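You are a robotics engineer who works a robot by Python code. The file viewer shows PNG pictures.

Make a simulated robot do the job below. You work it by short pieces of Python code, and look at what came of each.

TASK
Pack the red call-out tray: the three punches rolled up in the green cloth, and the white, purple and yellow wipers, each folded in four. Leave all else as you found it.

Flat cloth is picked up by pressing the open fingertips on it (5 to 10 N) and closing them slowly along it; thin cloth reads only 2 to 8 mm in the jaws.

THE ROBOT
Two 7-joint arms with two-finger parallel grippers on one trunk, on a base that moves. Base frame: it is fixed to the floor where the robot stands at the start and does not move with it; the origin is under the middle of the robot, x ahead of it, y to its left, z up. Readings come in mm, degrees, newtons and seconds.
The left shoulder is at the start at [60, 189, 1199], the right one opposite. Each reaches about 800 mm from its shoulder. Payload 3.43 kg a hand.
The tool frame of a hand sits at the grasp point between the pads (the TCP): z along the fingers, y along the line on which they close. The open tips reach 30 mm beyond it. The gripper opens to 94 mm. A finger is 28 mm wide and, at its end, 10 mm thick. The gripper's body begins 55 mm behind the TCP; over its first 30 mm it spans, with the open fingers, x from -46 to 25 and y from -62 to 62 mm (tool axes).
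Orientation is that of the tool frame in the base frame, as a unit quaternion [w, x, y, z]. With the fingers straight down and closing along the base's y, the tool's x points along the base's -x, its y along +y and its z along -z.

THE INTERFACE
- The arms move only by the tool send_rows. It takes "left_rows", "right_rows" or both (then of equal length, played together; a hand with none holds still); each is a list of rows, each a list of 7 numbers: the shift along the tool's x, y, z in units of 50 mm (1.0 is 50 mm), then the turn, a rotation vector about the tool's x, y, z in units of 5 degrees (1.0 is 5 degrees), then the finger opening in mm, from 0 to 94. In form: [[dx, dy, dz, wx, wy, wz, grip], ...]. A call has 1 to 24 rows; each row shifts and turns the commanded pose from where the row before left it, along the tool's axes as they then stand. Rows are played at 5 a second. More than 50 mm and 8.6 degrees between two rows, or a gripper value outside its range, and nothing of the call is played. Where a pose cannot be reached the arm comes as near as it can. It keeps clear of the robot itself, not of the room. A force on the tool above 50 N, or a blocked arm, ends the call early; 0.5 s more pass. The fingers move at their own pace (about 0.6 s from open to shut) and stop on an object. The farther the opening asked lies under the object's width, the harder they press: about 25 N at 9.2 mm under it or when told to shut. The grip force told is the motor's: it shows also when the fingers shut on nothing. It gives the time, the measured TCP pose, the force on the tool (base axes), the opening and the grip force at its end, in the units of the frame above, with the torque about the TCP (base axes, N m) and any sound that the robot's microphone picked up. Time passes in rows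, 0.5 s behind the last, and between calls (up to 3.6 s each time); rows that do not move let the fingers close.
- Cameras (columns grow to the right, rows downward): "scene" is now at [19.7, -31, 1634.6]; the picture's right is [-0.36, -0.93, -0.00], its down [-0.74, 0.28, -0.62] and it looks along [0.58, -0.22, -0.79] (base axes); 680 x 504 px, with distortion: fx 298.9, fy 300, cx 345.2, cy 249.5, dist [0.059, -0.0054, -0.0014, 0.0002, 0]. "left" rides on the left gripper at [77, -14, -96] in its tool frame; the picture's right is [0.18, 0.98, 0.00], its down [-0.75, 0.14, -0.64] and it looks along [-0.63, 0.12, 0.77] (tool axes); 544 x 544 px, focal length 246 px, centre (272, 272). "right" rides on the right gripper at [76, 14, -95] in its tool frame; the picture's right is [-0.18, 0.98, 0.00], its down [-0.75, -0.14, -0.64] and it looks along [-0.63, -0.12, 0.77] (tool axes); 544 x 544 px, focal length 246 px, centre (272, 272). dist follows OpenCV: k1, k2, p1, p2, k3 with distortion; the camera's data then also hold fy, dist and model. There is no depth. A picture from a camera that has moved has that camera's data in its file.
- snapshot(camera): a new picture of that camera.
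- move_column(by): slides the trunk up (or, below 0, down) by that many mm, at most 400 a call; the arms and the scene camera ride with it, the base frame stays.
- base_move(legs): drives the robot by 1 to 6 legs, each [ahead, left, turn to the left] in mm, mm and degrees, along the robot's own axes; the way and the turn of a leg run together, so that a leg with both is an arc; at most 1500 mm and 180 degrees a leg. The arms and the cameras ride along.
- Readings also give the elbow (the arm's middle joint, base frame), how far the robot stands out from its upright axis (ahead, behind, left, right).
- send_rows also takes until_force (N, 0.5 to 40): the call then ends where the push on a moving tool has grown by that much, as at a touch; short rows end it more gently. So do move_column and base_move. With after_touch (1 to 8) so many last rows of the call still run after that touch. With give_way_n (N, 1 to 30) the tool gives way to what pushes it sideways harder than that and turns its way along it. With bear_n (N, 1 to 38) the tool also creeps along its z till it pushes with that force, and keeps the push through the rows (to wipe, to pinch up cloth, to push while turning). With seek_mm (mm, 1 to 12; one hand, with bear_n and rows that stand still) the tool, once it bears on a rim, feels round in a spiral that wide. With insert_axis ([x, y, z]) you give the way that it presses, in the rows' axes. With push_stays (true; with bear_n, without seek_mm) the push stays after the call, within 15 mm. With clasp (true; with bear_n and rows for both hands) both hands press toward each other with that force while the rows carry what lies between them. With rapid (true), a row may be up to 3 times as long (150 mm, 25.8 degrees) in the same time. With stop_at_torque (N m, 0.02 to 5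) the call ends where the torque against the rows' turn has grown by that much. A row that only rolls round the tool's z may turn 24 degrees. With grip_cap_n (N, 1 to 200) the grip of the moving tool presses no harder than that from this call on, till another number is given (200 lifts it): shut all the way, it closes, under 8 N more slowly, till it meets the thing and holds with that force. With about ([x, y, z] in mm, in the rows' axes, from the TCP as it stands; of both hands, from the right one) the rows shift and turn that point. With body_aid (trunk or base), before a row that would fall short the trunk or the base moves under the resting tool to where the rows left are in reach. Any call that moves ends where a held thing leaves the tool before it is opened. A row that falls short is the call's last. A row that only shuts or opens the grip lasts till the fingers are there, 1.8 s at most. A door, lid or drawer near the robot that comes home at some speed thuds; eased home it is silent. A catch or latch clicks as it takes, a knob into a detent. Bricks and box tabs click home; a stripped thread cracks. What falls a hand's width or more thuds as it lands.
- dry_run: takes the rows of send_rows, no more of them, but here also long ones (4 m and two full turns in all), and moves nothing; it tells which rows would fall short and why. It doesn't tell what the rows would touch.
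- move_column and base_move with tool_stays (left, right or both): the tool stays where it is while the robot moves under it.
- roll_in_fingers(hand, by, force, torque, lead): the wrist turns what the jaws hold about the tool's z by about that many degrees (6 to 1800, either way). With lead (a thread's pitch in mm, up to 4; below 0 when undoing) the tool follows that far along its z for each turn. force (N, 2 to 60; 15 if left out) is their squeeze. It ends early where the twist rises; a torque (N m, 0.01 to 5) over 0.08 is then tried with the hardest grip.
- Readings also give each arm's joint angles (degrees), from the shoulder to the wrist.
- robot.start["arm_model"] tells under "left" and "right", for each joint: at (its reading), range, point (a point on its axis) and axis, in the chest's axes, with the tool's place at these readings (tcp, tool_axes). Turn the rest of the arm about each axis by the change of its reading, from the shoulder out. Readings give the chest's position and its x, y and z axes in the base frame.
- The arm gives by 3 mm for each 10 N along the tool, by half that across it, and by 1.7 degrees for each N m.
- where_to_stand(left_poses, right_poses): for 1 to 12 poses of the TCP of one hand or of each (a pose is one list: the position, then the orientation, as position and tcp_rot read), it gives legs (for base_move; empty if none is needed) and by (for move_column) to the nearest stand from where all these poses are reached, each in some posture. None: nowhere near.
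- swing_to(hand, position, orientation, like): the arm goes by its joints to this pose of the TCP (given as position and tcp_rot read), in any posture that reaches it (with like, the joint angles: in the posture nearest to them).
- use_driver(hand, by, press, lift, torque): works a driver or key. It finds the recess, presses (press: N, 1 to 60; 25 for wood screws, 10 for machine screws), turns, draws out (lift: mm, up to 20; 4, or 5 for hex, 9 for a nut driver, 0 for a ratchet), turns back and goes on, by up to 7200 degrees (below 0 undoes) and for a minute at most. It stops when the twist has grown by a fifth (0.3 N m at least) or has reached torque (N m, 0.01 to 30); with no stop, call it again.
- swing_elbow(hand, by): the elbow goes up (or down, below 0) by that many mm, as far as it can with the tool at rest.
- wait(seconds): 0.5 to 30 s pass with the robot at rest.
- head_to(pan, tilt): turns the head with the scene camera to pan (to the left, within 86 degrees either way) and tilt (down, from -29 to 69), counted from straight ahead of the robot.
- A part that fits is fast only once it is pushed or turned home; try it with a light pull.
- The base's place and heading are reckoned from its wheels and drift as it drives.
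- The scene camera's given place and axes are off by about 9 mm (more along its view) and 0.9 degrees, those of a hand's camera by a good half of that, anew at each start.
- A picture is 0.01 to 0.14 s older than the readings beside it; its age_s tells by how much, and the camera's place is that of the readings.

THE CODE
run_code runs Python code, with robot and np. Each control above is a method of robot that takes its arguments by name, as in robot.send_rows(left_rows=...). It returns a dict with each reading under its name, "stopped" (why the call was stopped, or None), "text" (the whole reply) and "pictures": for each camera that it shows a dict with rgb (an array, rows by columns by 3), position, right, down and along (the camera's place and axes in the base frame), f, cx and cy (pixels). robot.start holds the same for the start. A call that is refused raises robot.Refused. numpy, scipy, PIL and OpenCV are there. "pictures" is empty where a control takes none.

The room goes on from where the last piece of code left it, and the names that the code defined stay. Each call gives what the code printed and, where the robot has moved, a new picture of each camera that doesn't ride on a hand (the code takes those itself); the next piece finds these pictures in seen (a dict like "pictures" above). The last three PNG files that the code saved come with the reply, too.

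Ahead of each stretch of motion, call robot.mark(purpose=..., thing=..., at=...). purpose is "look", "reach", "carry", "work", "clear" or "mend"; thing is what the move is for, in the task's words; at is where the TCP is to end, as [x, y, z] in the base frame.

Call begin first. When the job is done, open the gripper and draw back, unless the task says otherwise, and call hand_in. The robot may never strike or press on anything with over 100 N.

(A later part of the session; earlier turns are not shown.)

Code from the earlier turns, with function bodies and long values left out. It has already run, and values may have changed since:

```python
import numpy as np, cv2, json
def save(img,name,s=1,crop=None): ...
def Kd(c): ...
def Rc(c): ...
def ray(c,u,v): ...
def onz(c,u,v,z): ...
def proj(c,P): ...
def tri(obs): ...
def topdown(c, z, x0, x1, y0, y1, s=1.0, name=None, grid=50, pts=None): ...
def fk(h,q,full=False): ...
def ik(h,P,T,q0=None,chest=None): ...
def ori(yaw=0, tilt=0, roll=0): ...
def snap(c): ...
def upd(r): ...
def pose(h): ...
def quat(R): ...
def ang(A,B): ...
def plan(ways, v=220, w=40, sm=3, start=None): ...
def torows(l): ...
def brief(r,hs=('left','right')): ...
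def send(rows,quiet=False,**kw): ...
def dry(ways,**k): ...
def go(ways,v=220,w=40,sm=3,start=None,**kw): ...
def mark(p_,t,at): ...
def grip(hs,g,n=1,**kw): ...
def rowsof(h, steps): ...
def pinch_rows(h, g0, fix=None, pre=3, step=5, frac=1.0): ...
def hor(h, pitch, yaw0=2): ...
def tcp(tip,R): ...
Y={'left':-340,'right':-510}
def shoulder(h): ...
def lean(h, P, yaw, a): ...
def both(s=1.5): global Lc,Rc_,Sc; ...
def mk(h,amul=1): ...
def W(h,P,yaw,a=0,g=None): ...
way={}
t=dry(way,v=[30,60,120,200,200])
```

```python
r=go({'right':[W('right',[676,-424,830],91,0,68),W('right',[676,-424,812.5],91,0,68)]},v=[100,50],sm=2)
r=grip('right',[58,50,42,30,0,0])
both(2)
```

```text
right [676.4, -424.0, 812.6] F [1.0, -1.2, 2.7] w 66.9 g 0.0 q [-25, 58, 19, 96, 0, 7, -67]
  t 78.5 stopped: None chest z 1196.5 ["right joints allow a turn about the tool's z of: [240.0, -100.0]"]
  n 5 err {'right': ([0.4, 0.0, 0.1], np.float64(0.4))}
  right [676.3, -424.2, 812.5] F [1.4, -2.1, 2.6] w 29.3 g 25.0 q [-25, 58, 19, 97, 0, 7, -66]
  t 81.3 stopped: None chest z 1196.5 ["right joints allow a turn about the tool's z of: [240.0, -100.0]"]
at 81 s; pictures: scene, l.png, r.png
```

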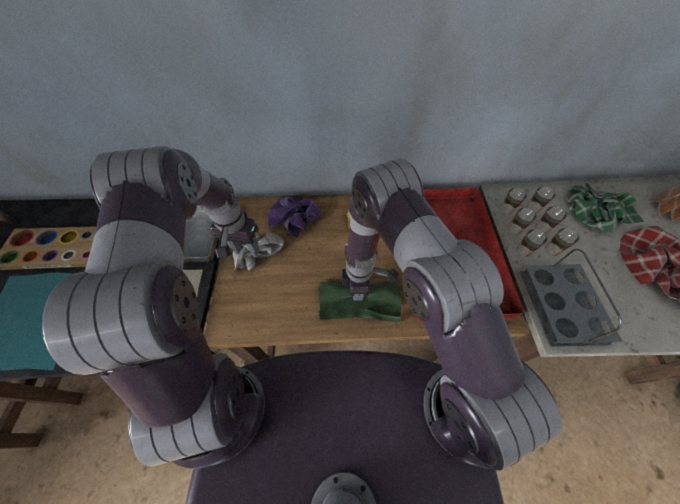

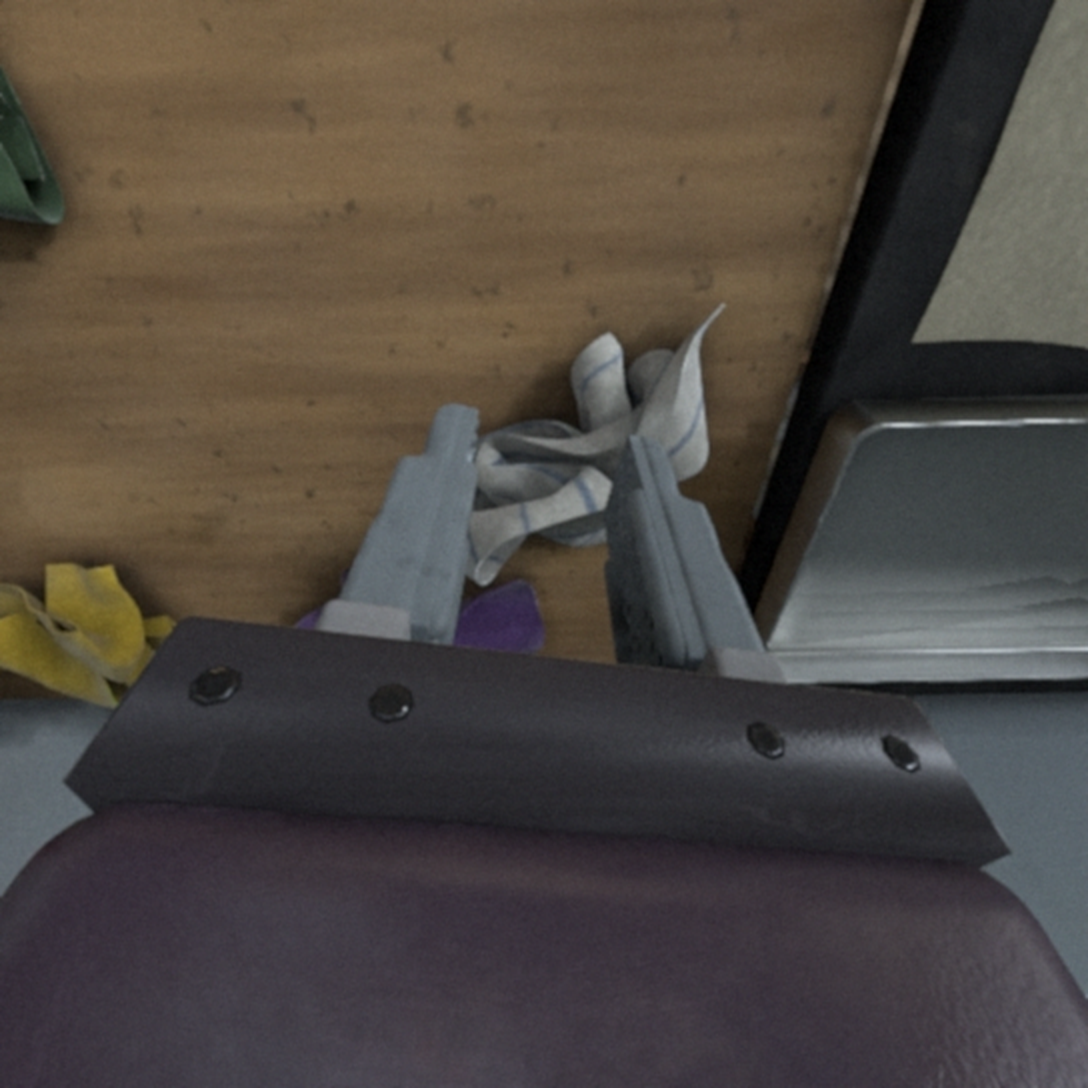

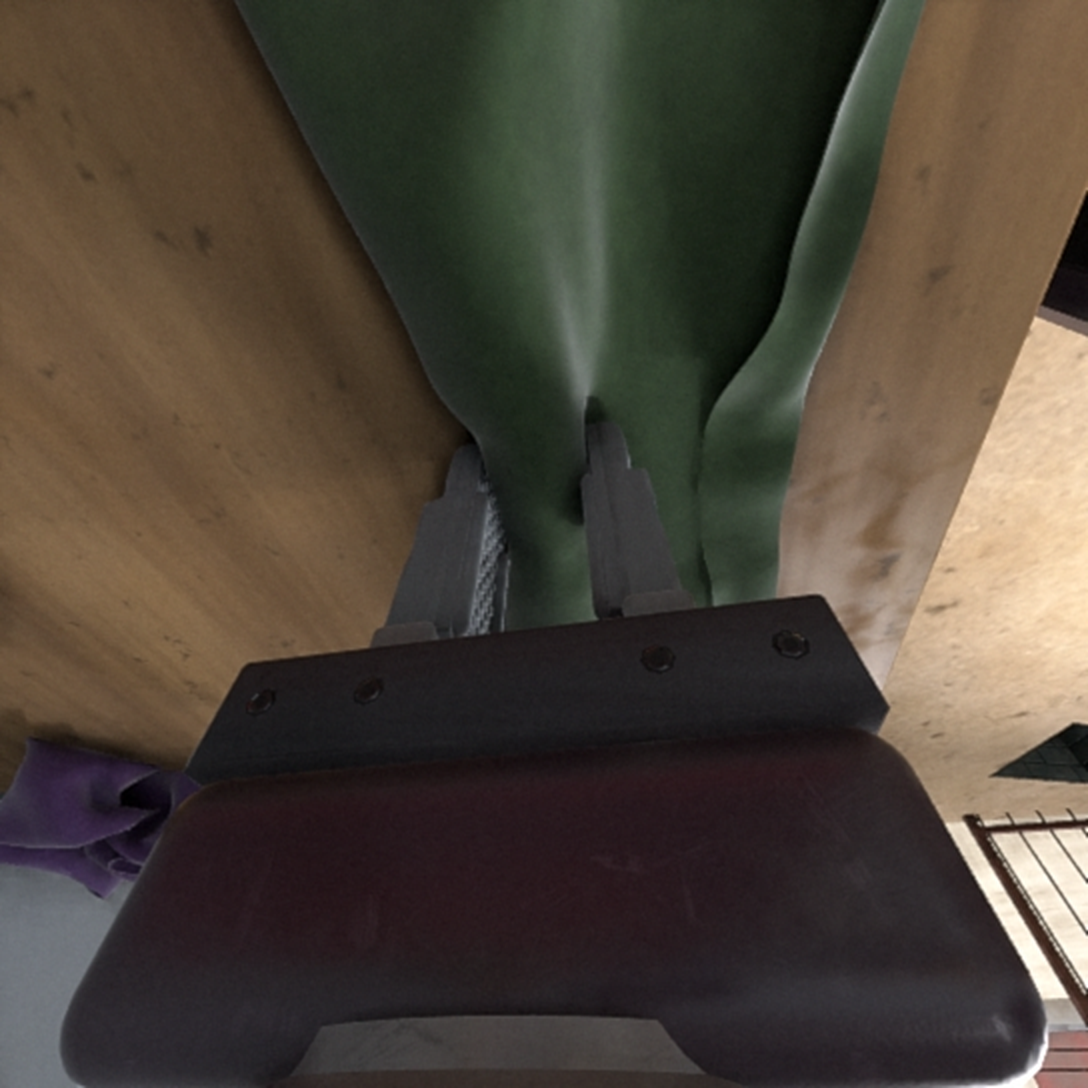

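```python
mark('carry','the roll',[740,-815,816])
r=go({'right':[W('right',[676,-424,835],91,0,0)]},v=50,sm=2)
both(2)
```

```text
right [675.8, -424.0, 834.3] F [0.9, -1.5, -2.7] w 29.3 g 24.6 q [-25, 54, 19, 100, -1, 7, -65]
  t 83.3 stopped: None chest z 1196.4 ["right joints allow a turn about the tool's z of: [240.0, -100.0]"]
  n 4 err {'right': ([-0.2, 0.0, -0.7], np.float64(0.1))}
at 83 s; pictures: scene, l.png, r.png
```

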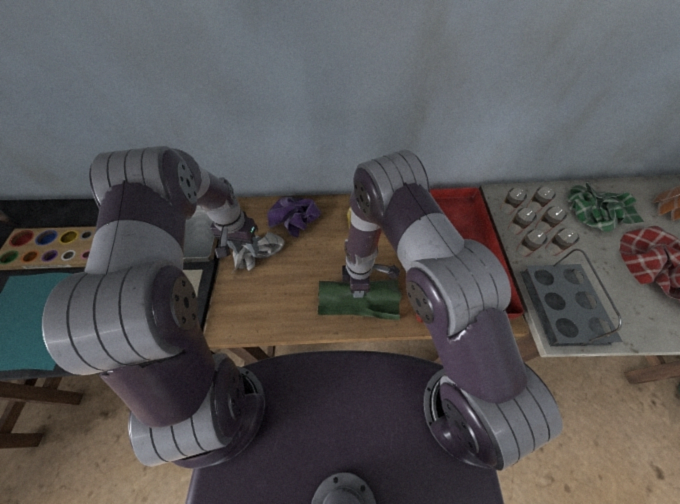

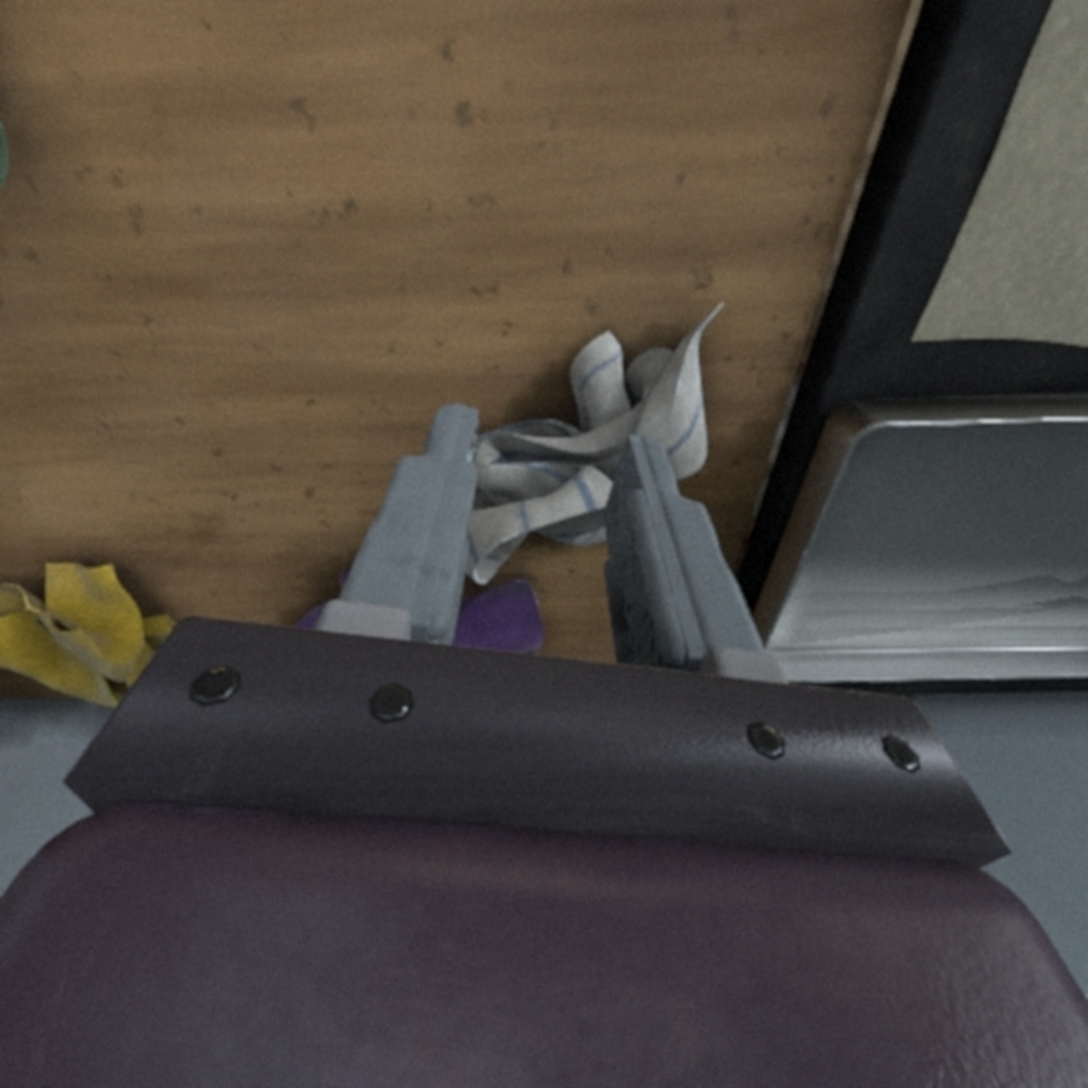

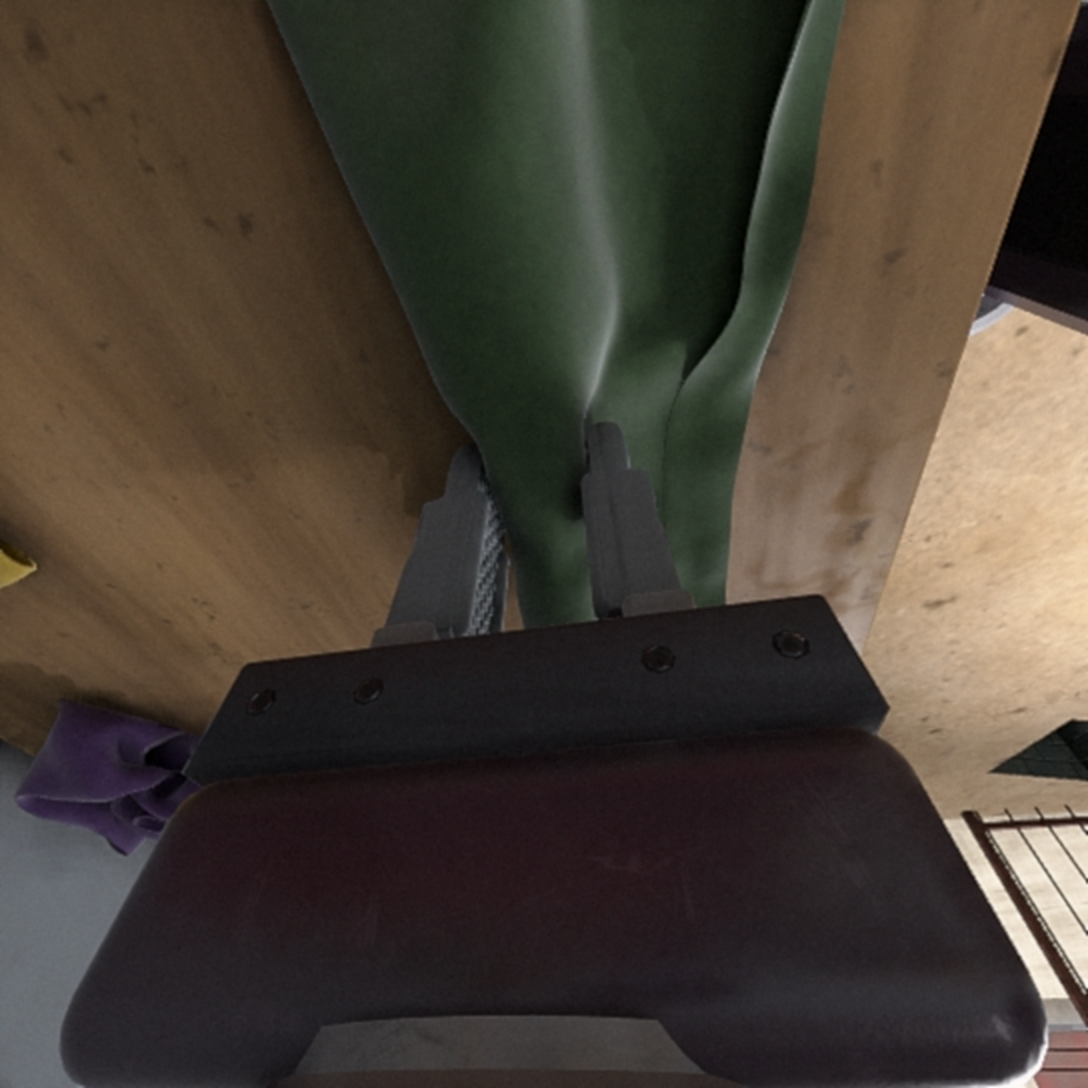

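```python
way={'right':[W('right',[678,-430,930],88,0,0),W('right',[705,-600,965],50,0,0),W('right',[745,-835,945],2.4,0,0)]}
t=dry(way,v=[130,160,160],w=30)
if 'short' not in t:
    r=go(way,v=[130,160,160],w=30);both(2)
    save(Sc['rgb'],'s.png',5,(380,170,560,340))
```

```text
20 rows: every row is in reach
  right [743.7, -835.4, 943.9] F [0.1, -0.4, -3.9] w 28.8 g 23.6 q [33, 52, 8, 82, 0, 38, -36]
  t 88.5 stopped: None chest z 1196.2 ["right joints allow a turn about the tool's z of: [210.0, -130.0]"]
  n 20 err {'right': ([-1.3, -0.4, -1.1], np.float64(0.4))}
at 89 s; pictures: scene, l.png, r.png, s.png
```

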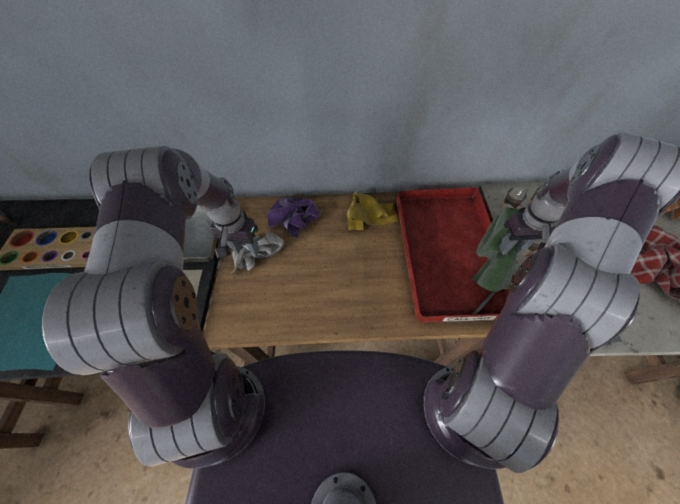

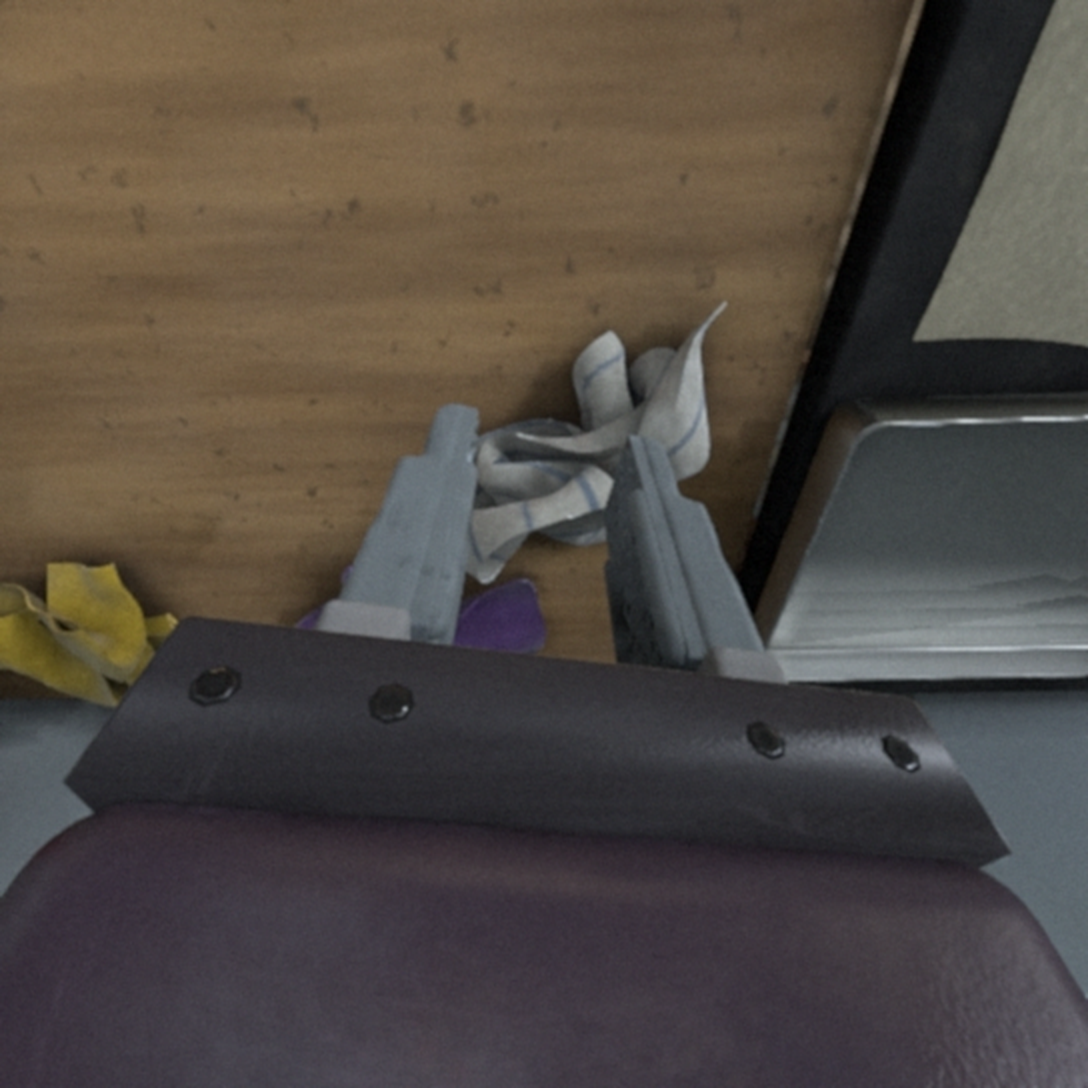

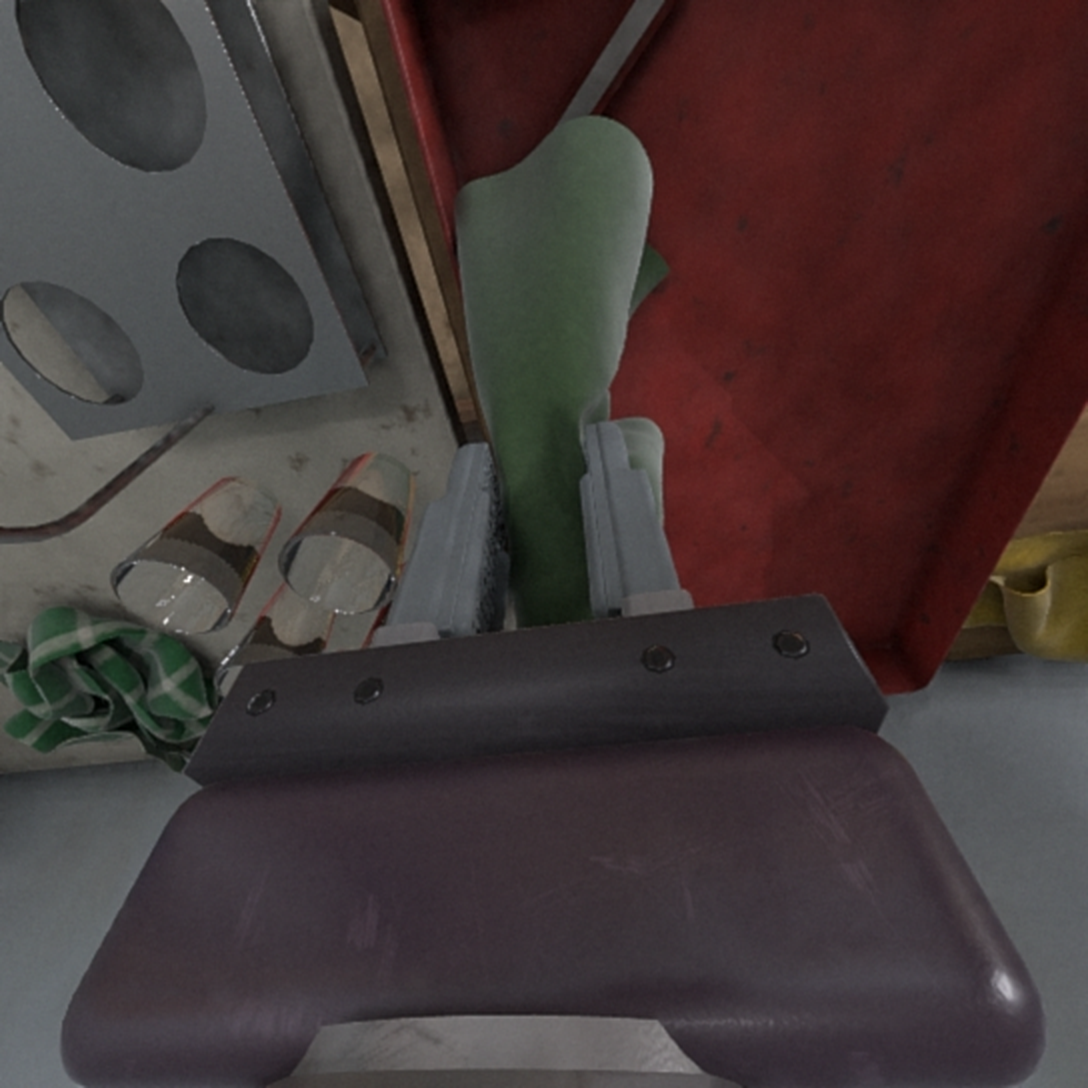

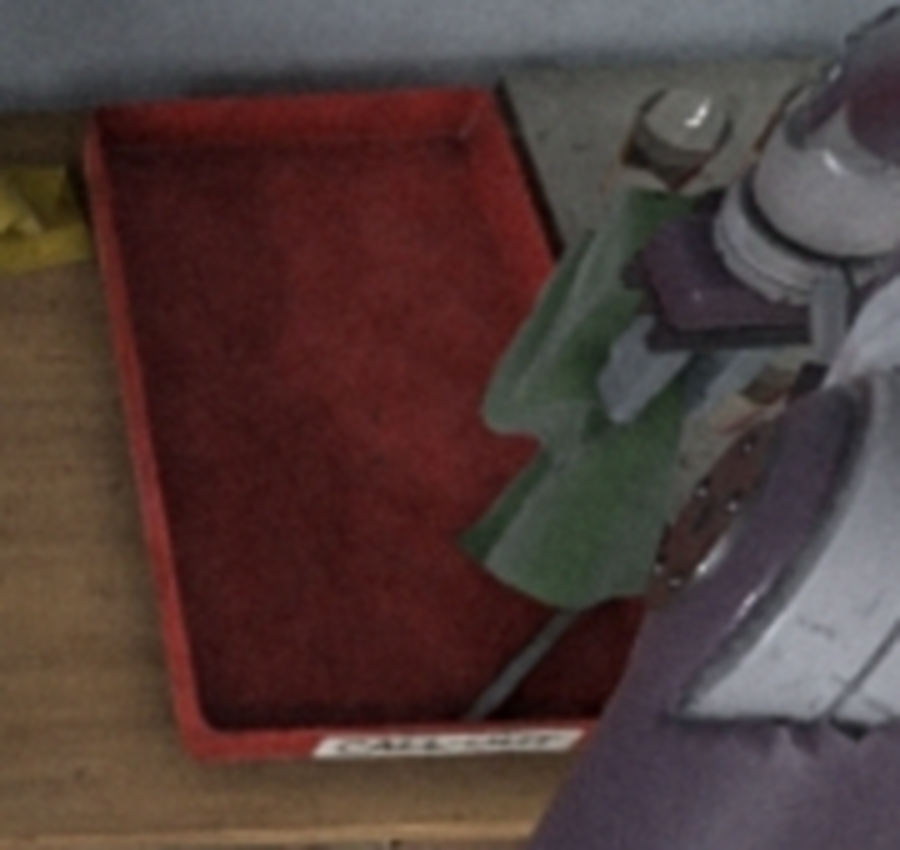

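```python
R11=snap('right');S11=snap('scene')
def bright(im,g=0.6): return (255*(np.asarray(im)/255.)**g).astype(np.uint8)
save(bright(R11['rgb']),'r.png',5,(200,0,400,160))
save(bright(S11['rgb']),'s.png',8,(440,210,550,340))
print(tri([(R11,583/2,112/2),(S11,380+572/5,170+612/5)]))
for z in (783,800,820,840): print(z,onz(S11,380+470/5,170+718/5,z).round(),onz(R11,650/2,0,z).round(),onz(R11,583/2,112/2,z).round())
```

```text
(array([ 661.1, -812.9,  823.4]), [3.3, 3.3])
783 [ 610. -761.  783.] [ 637. -782.  783.] [ 663. -808.  783.]
800 [ 604. -753.  800.] [ 639. -785.  800.] [ 663. -809.  800.]
820 [ 597. -744.  820.] [ 641. -788.  820.] [ 664. -811.  820.]
840 [ 590. -735.  840.] [ 644. -792.  840.] [ 664. -812.  840.]
at 89 s; pictures: r.png, s.png
```

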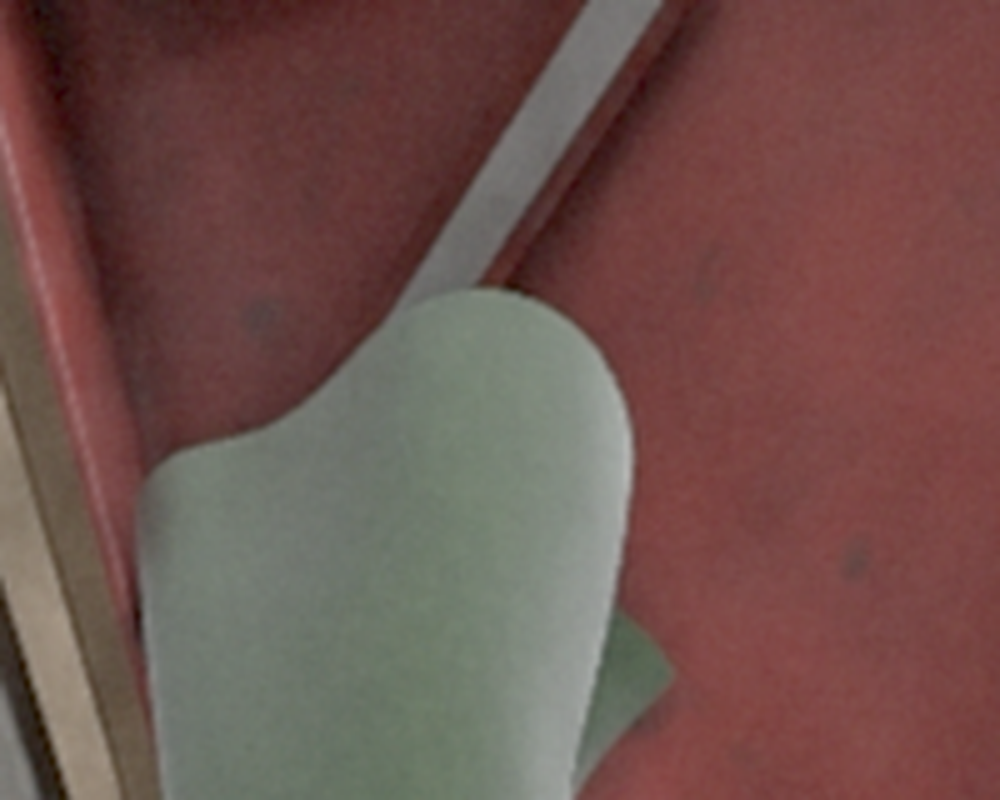

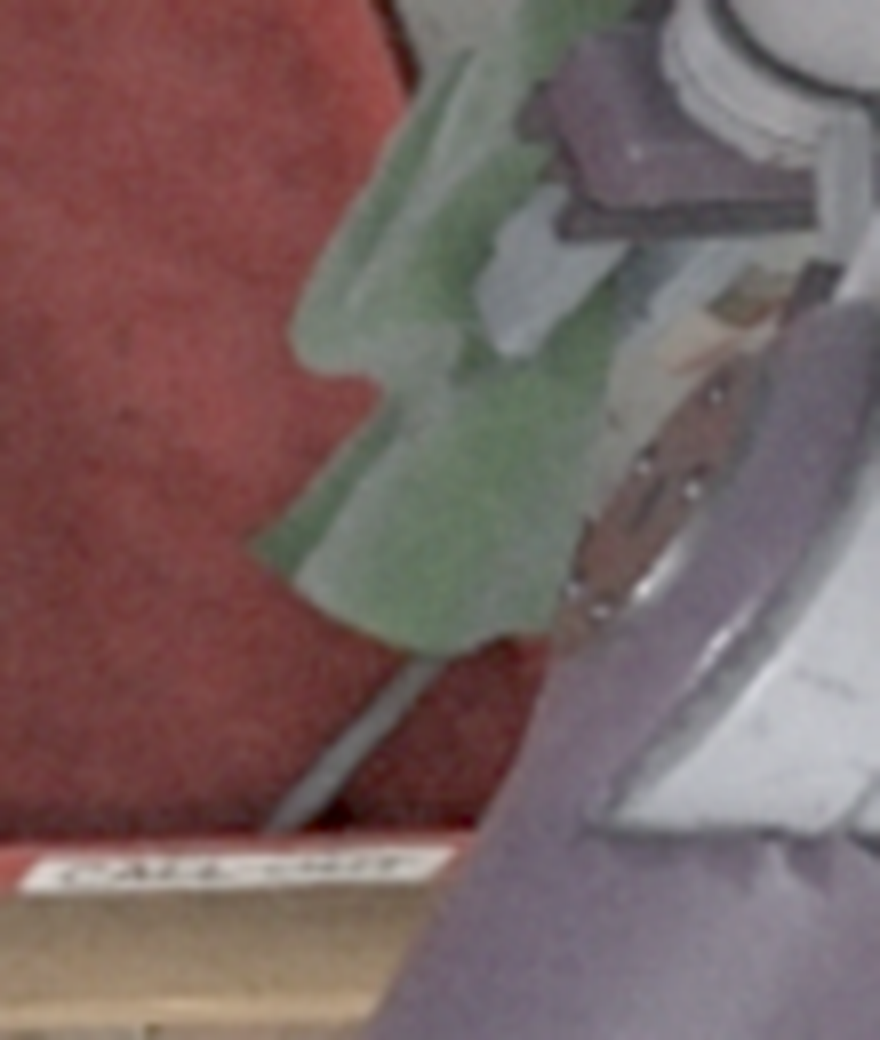

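```python
print(r['text'])
print('tail corner',tri([(R11,668/2,272/2),(S11,380+458/5,170+545/5)]))
print('end top',tri([(R11,460/2,190/2),(S11,380+652/5,170+592/5)]))
for z in (790,800): print(onz(S11,380+572/5,170+612/5,z).round(),onz(S11,380+480/5,170+712/5,z).round())
P,R=pose('right');print(proj(S11,[P+R@[0,0,30],P+R@[0,20,30]]))
topdown(dict(S11,rgb=bright(S11['rgb'])),790,550,1100,-950,-550,2,'a.png')
topdown(dict(R11,rgb=bright(R11['rgb'])),790,550,1100,-950,-550,2,'b.png')
```

```text
time: 88.5
left_position: [750.3, -112.2, 930.2]
left_tcp_rot: [0.001, 0.087, 0.996, 0.002]
left_ft_force: [1.5, -0.7, 1.0]
left_torque: [0.09, 0.19, 0.0]
left_gripper_width: 40.0
left_grasp_force: 0.1
left_joint angles: [12.4, 25.6, 50.7, 70.4, 0.0, 33.0, -22.1]
left_elbow: [573.9, -149.0, 1344.0]
right_position: [743.7, -835.4, 943.9]
right_tcp_rot: [0.0, -0.02, 1.0, 0.003]
right_ft_force: [0.1, -0.4, -3.9]
right_torque: [0.05, 0.03, 0.01]
right_gripper_width: 28.8
right_grasp_force: 23.6
right_joint angles: [33.1, 52.2, 7.8, 82.3, 0.4, 37.8, -36.0]
right_elbow: [579.9, -728.9, 1342.9]
right joints allow a turn about the tool's z of: [210.0, -130.0]
trunk travel left (down, up): [-769.0, 221.0]
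robot x, y, heading: [286.8, -386.6, -0.2]
stands out: [510.0, 260.0, 330.0, 500.0]
chest position: [289.4, -387.1, 1196.2]
chest axes: [[1.0, -0.0049, -0.0023], [0.0049, 1.0, 0.0008], [0.0023, -0.0008, 1.0]]
head pan, tilt: [0.0, 58.0]
tail corner (array([ 720.8, -776.5,  788.2]), [2.6, 2.6])
end top (array([ 674.6, -859.6,  823. ]), [5.0, 5.0])
[ 673. -833.  790.] [ 611. -764.  790.]
[ 669. -827.  800.] [ 608. -760.  800.]
[[507.59596172 250.16780823]
 [500.21531762 250.43430543]]
at 89 s; pictures: a.png, b.png
```

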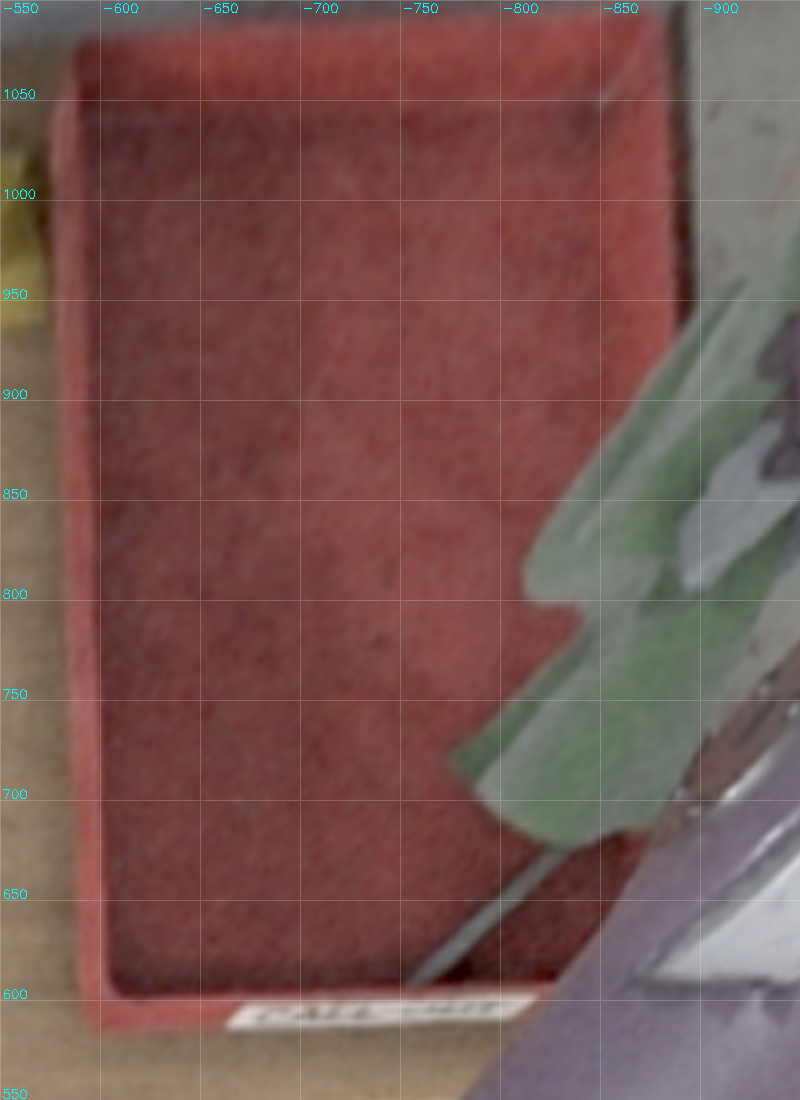

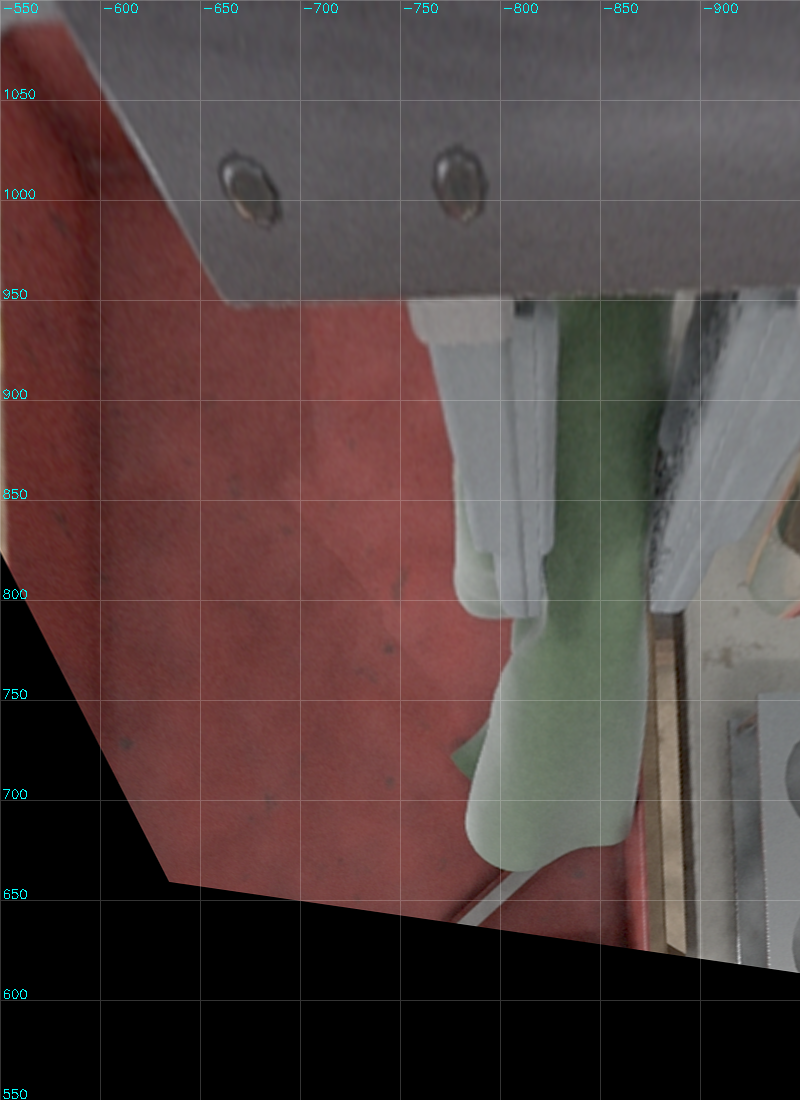

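```python
def ony(c,u,v,y):
    o,r=ray(c,u,v);return o+r*(y-o[1])/r[1]
for nm,(u,v) in dict(far_top=(650,195),far_left=(628,192),near_top=(652,592),near_mid=(572,608)).items():
    print(nm,[ony(S11,380+u/5,170+v/5,y).round() for y in (-820,-835,-850)])
way={'right':[W('right',[744,-830,1020],2.4,-5,0),(np.array([720,-640,1030]),ori(45,-22),0),(np.array([680,-420,960]),ori(92,-38),0),(np.array([680,-412,830]),ori(92,-38),0)]}
t=dry(way,v=120,w=30)
```

```text
far_top [array([ 814., -820., 1004.]), array([ 832., -835.,  983.]), array([ 849., -850.,  961.])]
far_left [array([ 829., -820.,  989.]), array([ 847., -835.,  967.]), array([ 865., -850.,  945.])]
near_top [array([ 638., -820.,  896.]), array([ 650., -835.,  870.]), array([ 661., -850.,  845.])]
near_mid [array([ 665., -820.,  815.]), array([ 677., -835.,  787.]), array([ 690., -850.,  759.])]
29 rows: right hand would fall short: row 18, 19 (row 18: joint 3, 6 at its end (1 is at the shoulder); short by 12.0 mm and 2.0 degrees; another posture of the arm reaches the last pose; with body_aid the robot looks for a place from which the rows are in reach)
at 89 s; pictures: scene
```

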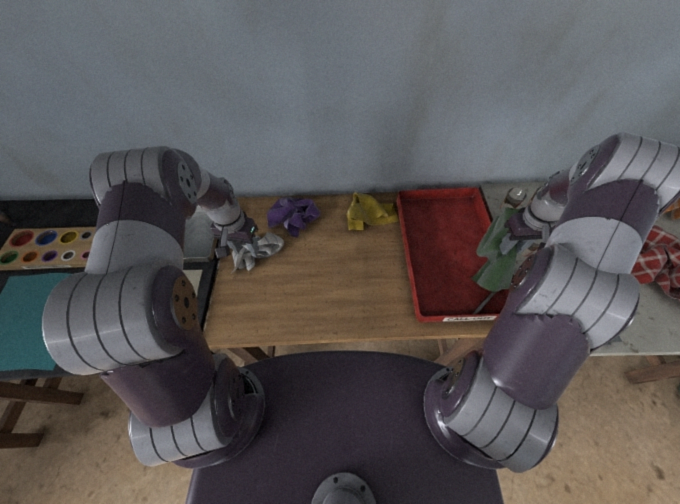

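```python
for mid in [(ori(45,-15),[705,-640,1010]),(ori(55,-12),[690,-640,1000]),(ori(40,-20),[670,-660,990])]:
    way={'right':[W('right',[735,-828,1005],2.4,-6,0),(np.array(mid[1]),mid[0],0),(np.array([680,-412,925]),ori(92,-36),0)]}
    t=dry(way,v=130,w=32)
    if 'short' not in t: break
if 'short' not in t:
    mark('mend','the roll',[680,-412,812])
    r=go(way,v=130,w=32);both(2)
    save(bright(Sc['rgb']),'s.png',5,(270,190,450,340))
```

```text
22 rows: every row is in reach
  right [680.1, -412.8, 924.4] F [3.4, -2.0, -0.2] w 28.8 g 24.0 q [-41, 52, 15, 87, -34, 55, -24]
  t 94.4 stopped: None chest z 1196.4 ["right joints allow a turn about the tool's z of: [190.0, -150.0]"]
  n 22 err {'right': ([0.1, -0.8, -0.6], np.float64(0.1))}
at 96 s; pictures: scene, l.png, r.png, s.png
```

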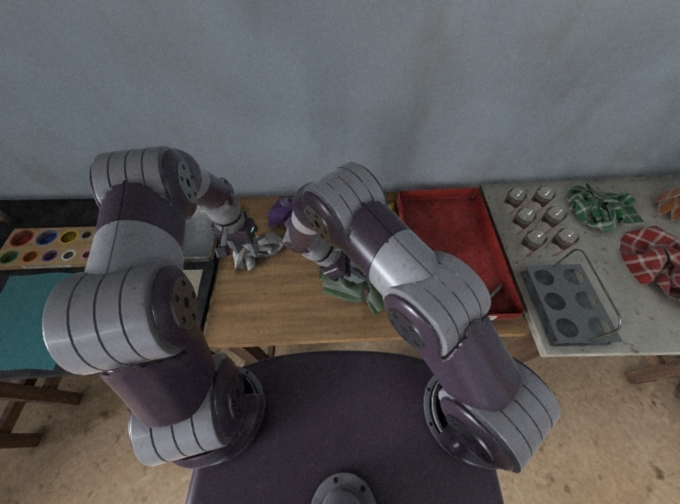

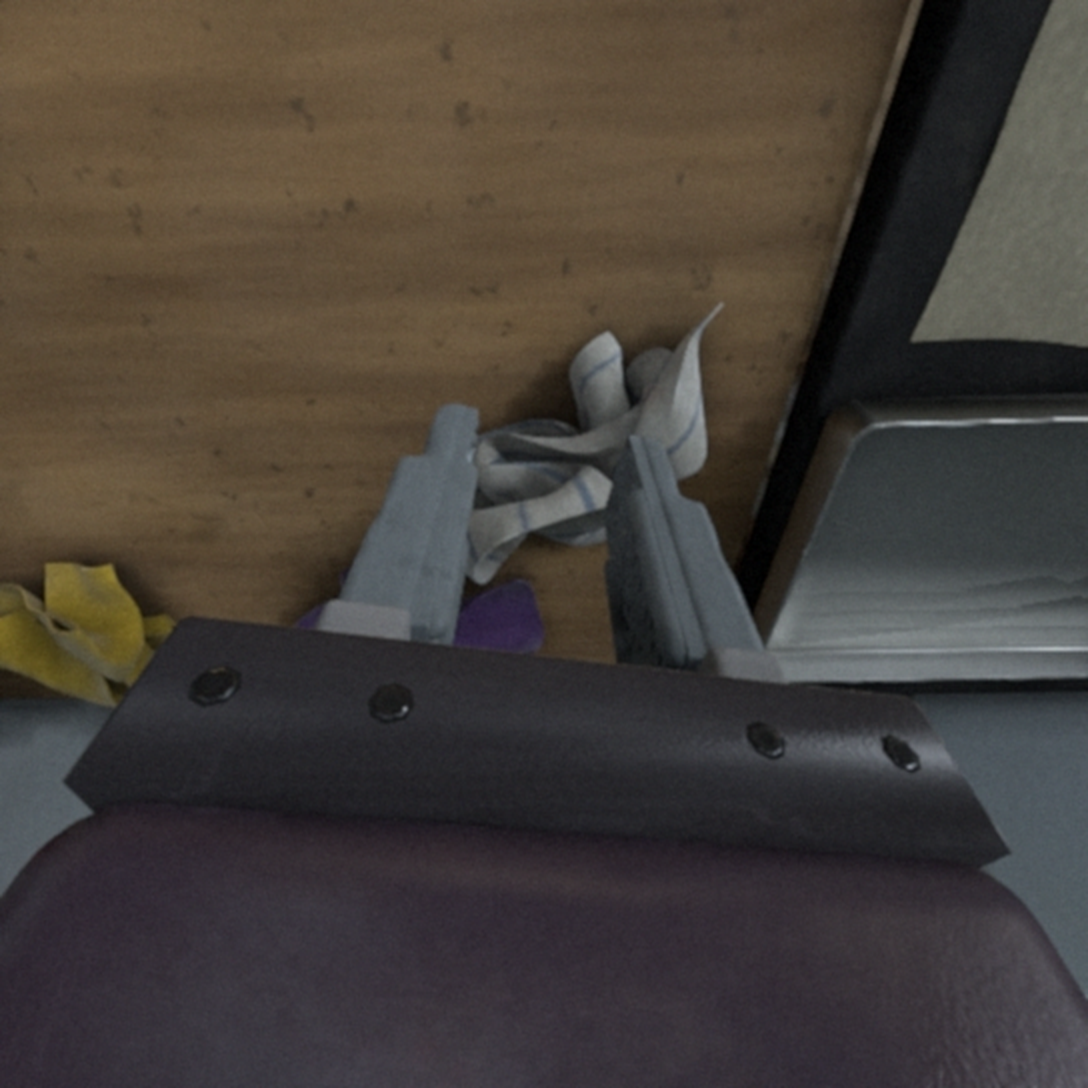

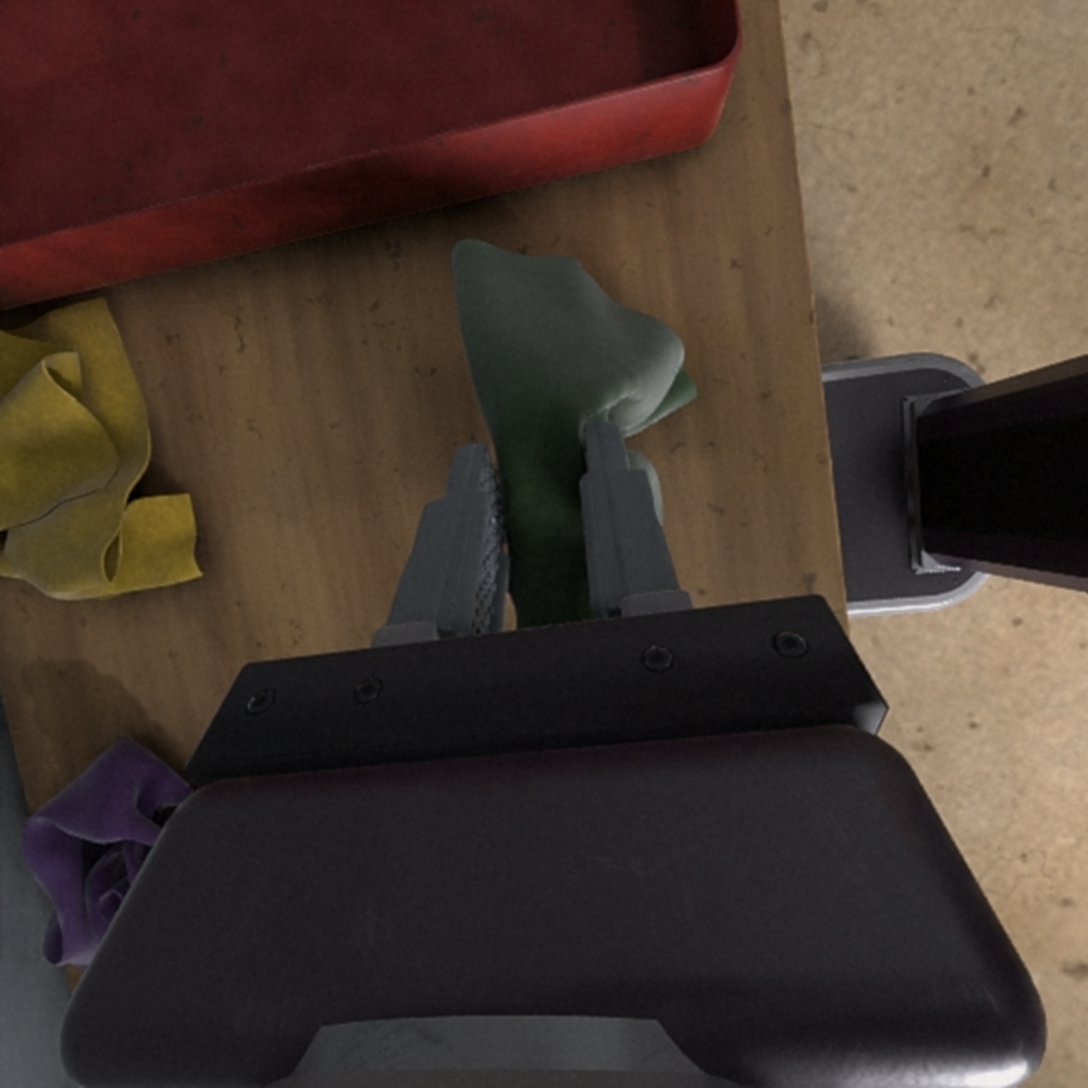

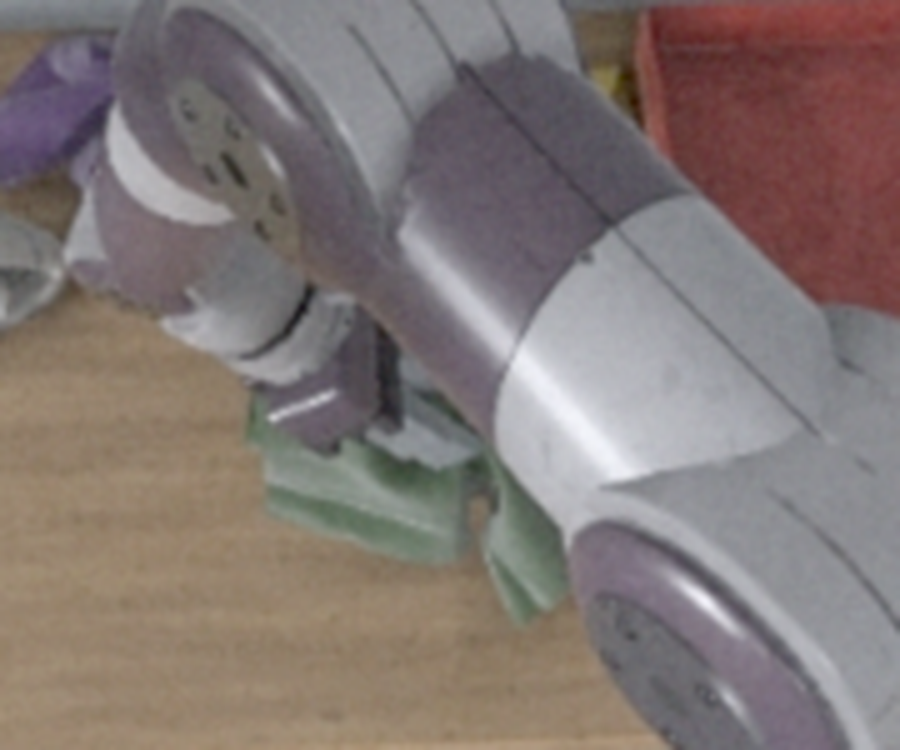

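```python
def onx(c,u,v,x):
    o,r=ray(c,u,v);return o+r*(x-o[0])/r[0]
print(tri([(Rc_,694/2,392/2),(Sc,270+524/5,190+622/5)]))
way={'right':[(np.array([650,-412,895]),ori(92,-36),0),(np.array([662,-414,855]),ori(92,-30),0),(np.array([680,-420,828]),ori(92,-12),0),(np.array([688,-424,818]),ori(92,0),0)]}
t=dry(way,v=90,w=25)
if 'short' not in t:
    r=go(way,v=90,w=25);both(2)
    save(bright(Sc['rgb']),'s.png',5,(270,190,450,340))
```

```text
(array([ 609.7, -472.9,  776.2]), [0.8, 0.8])
13 rows: every row is in reach
  right [688.5, -423.3, 825.5] F [-2.3, 0.0, 22.4] w 6.8 g 17.6 q [-24, 59, 14, 98, -1, 9, -67]
  t 99.0 stopped: None chest z 1196.3 ["right joints allow a turn about the tool's z of: [240.0, -110.0]"]
  n 13 err {'right': ([0.5, 0.7, 7.5], np.float64(0.4))}
at 99 s; pictures: scene, l.png, r.png, s.png
```

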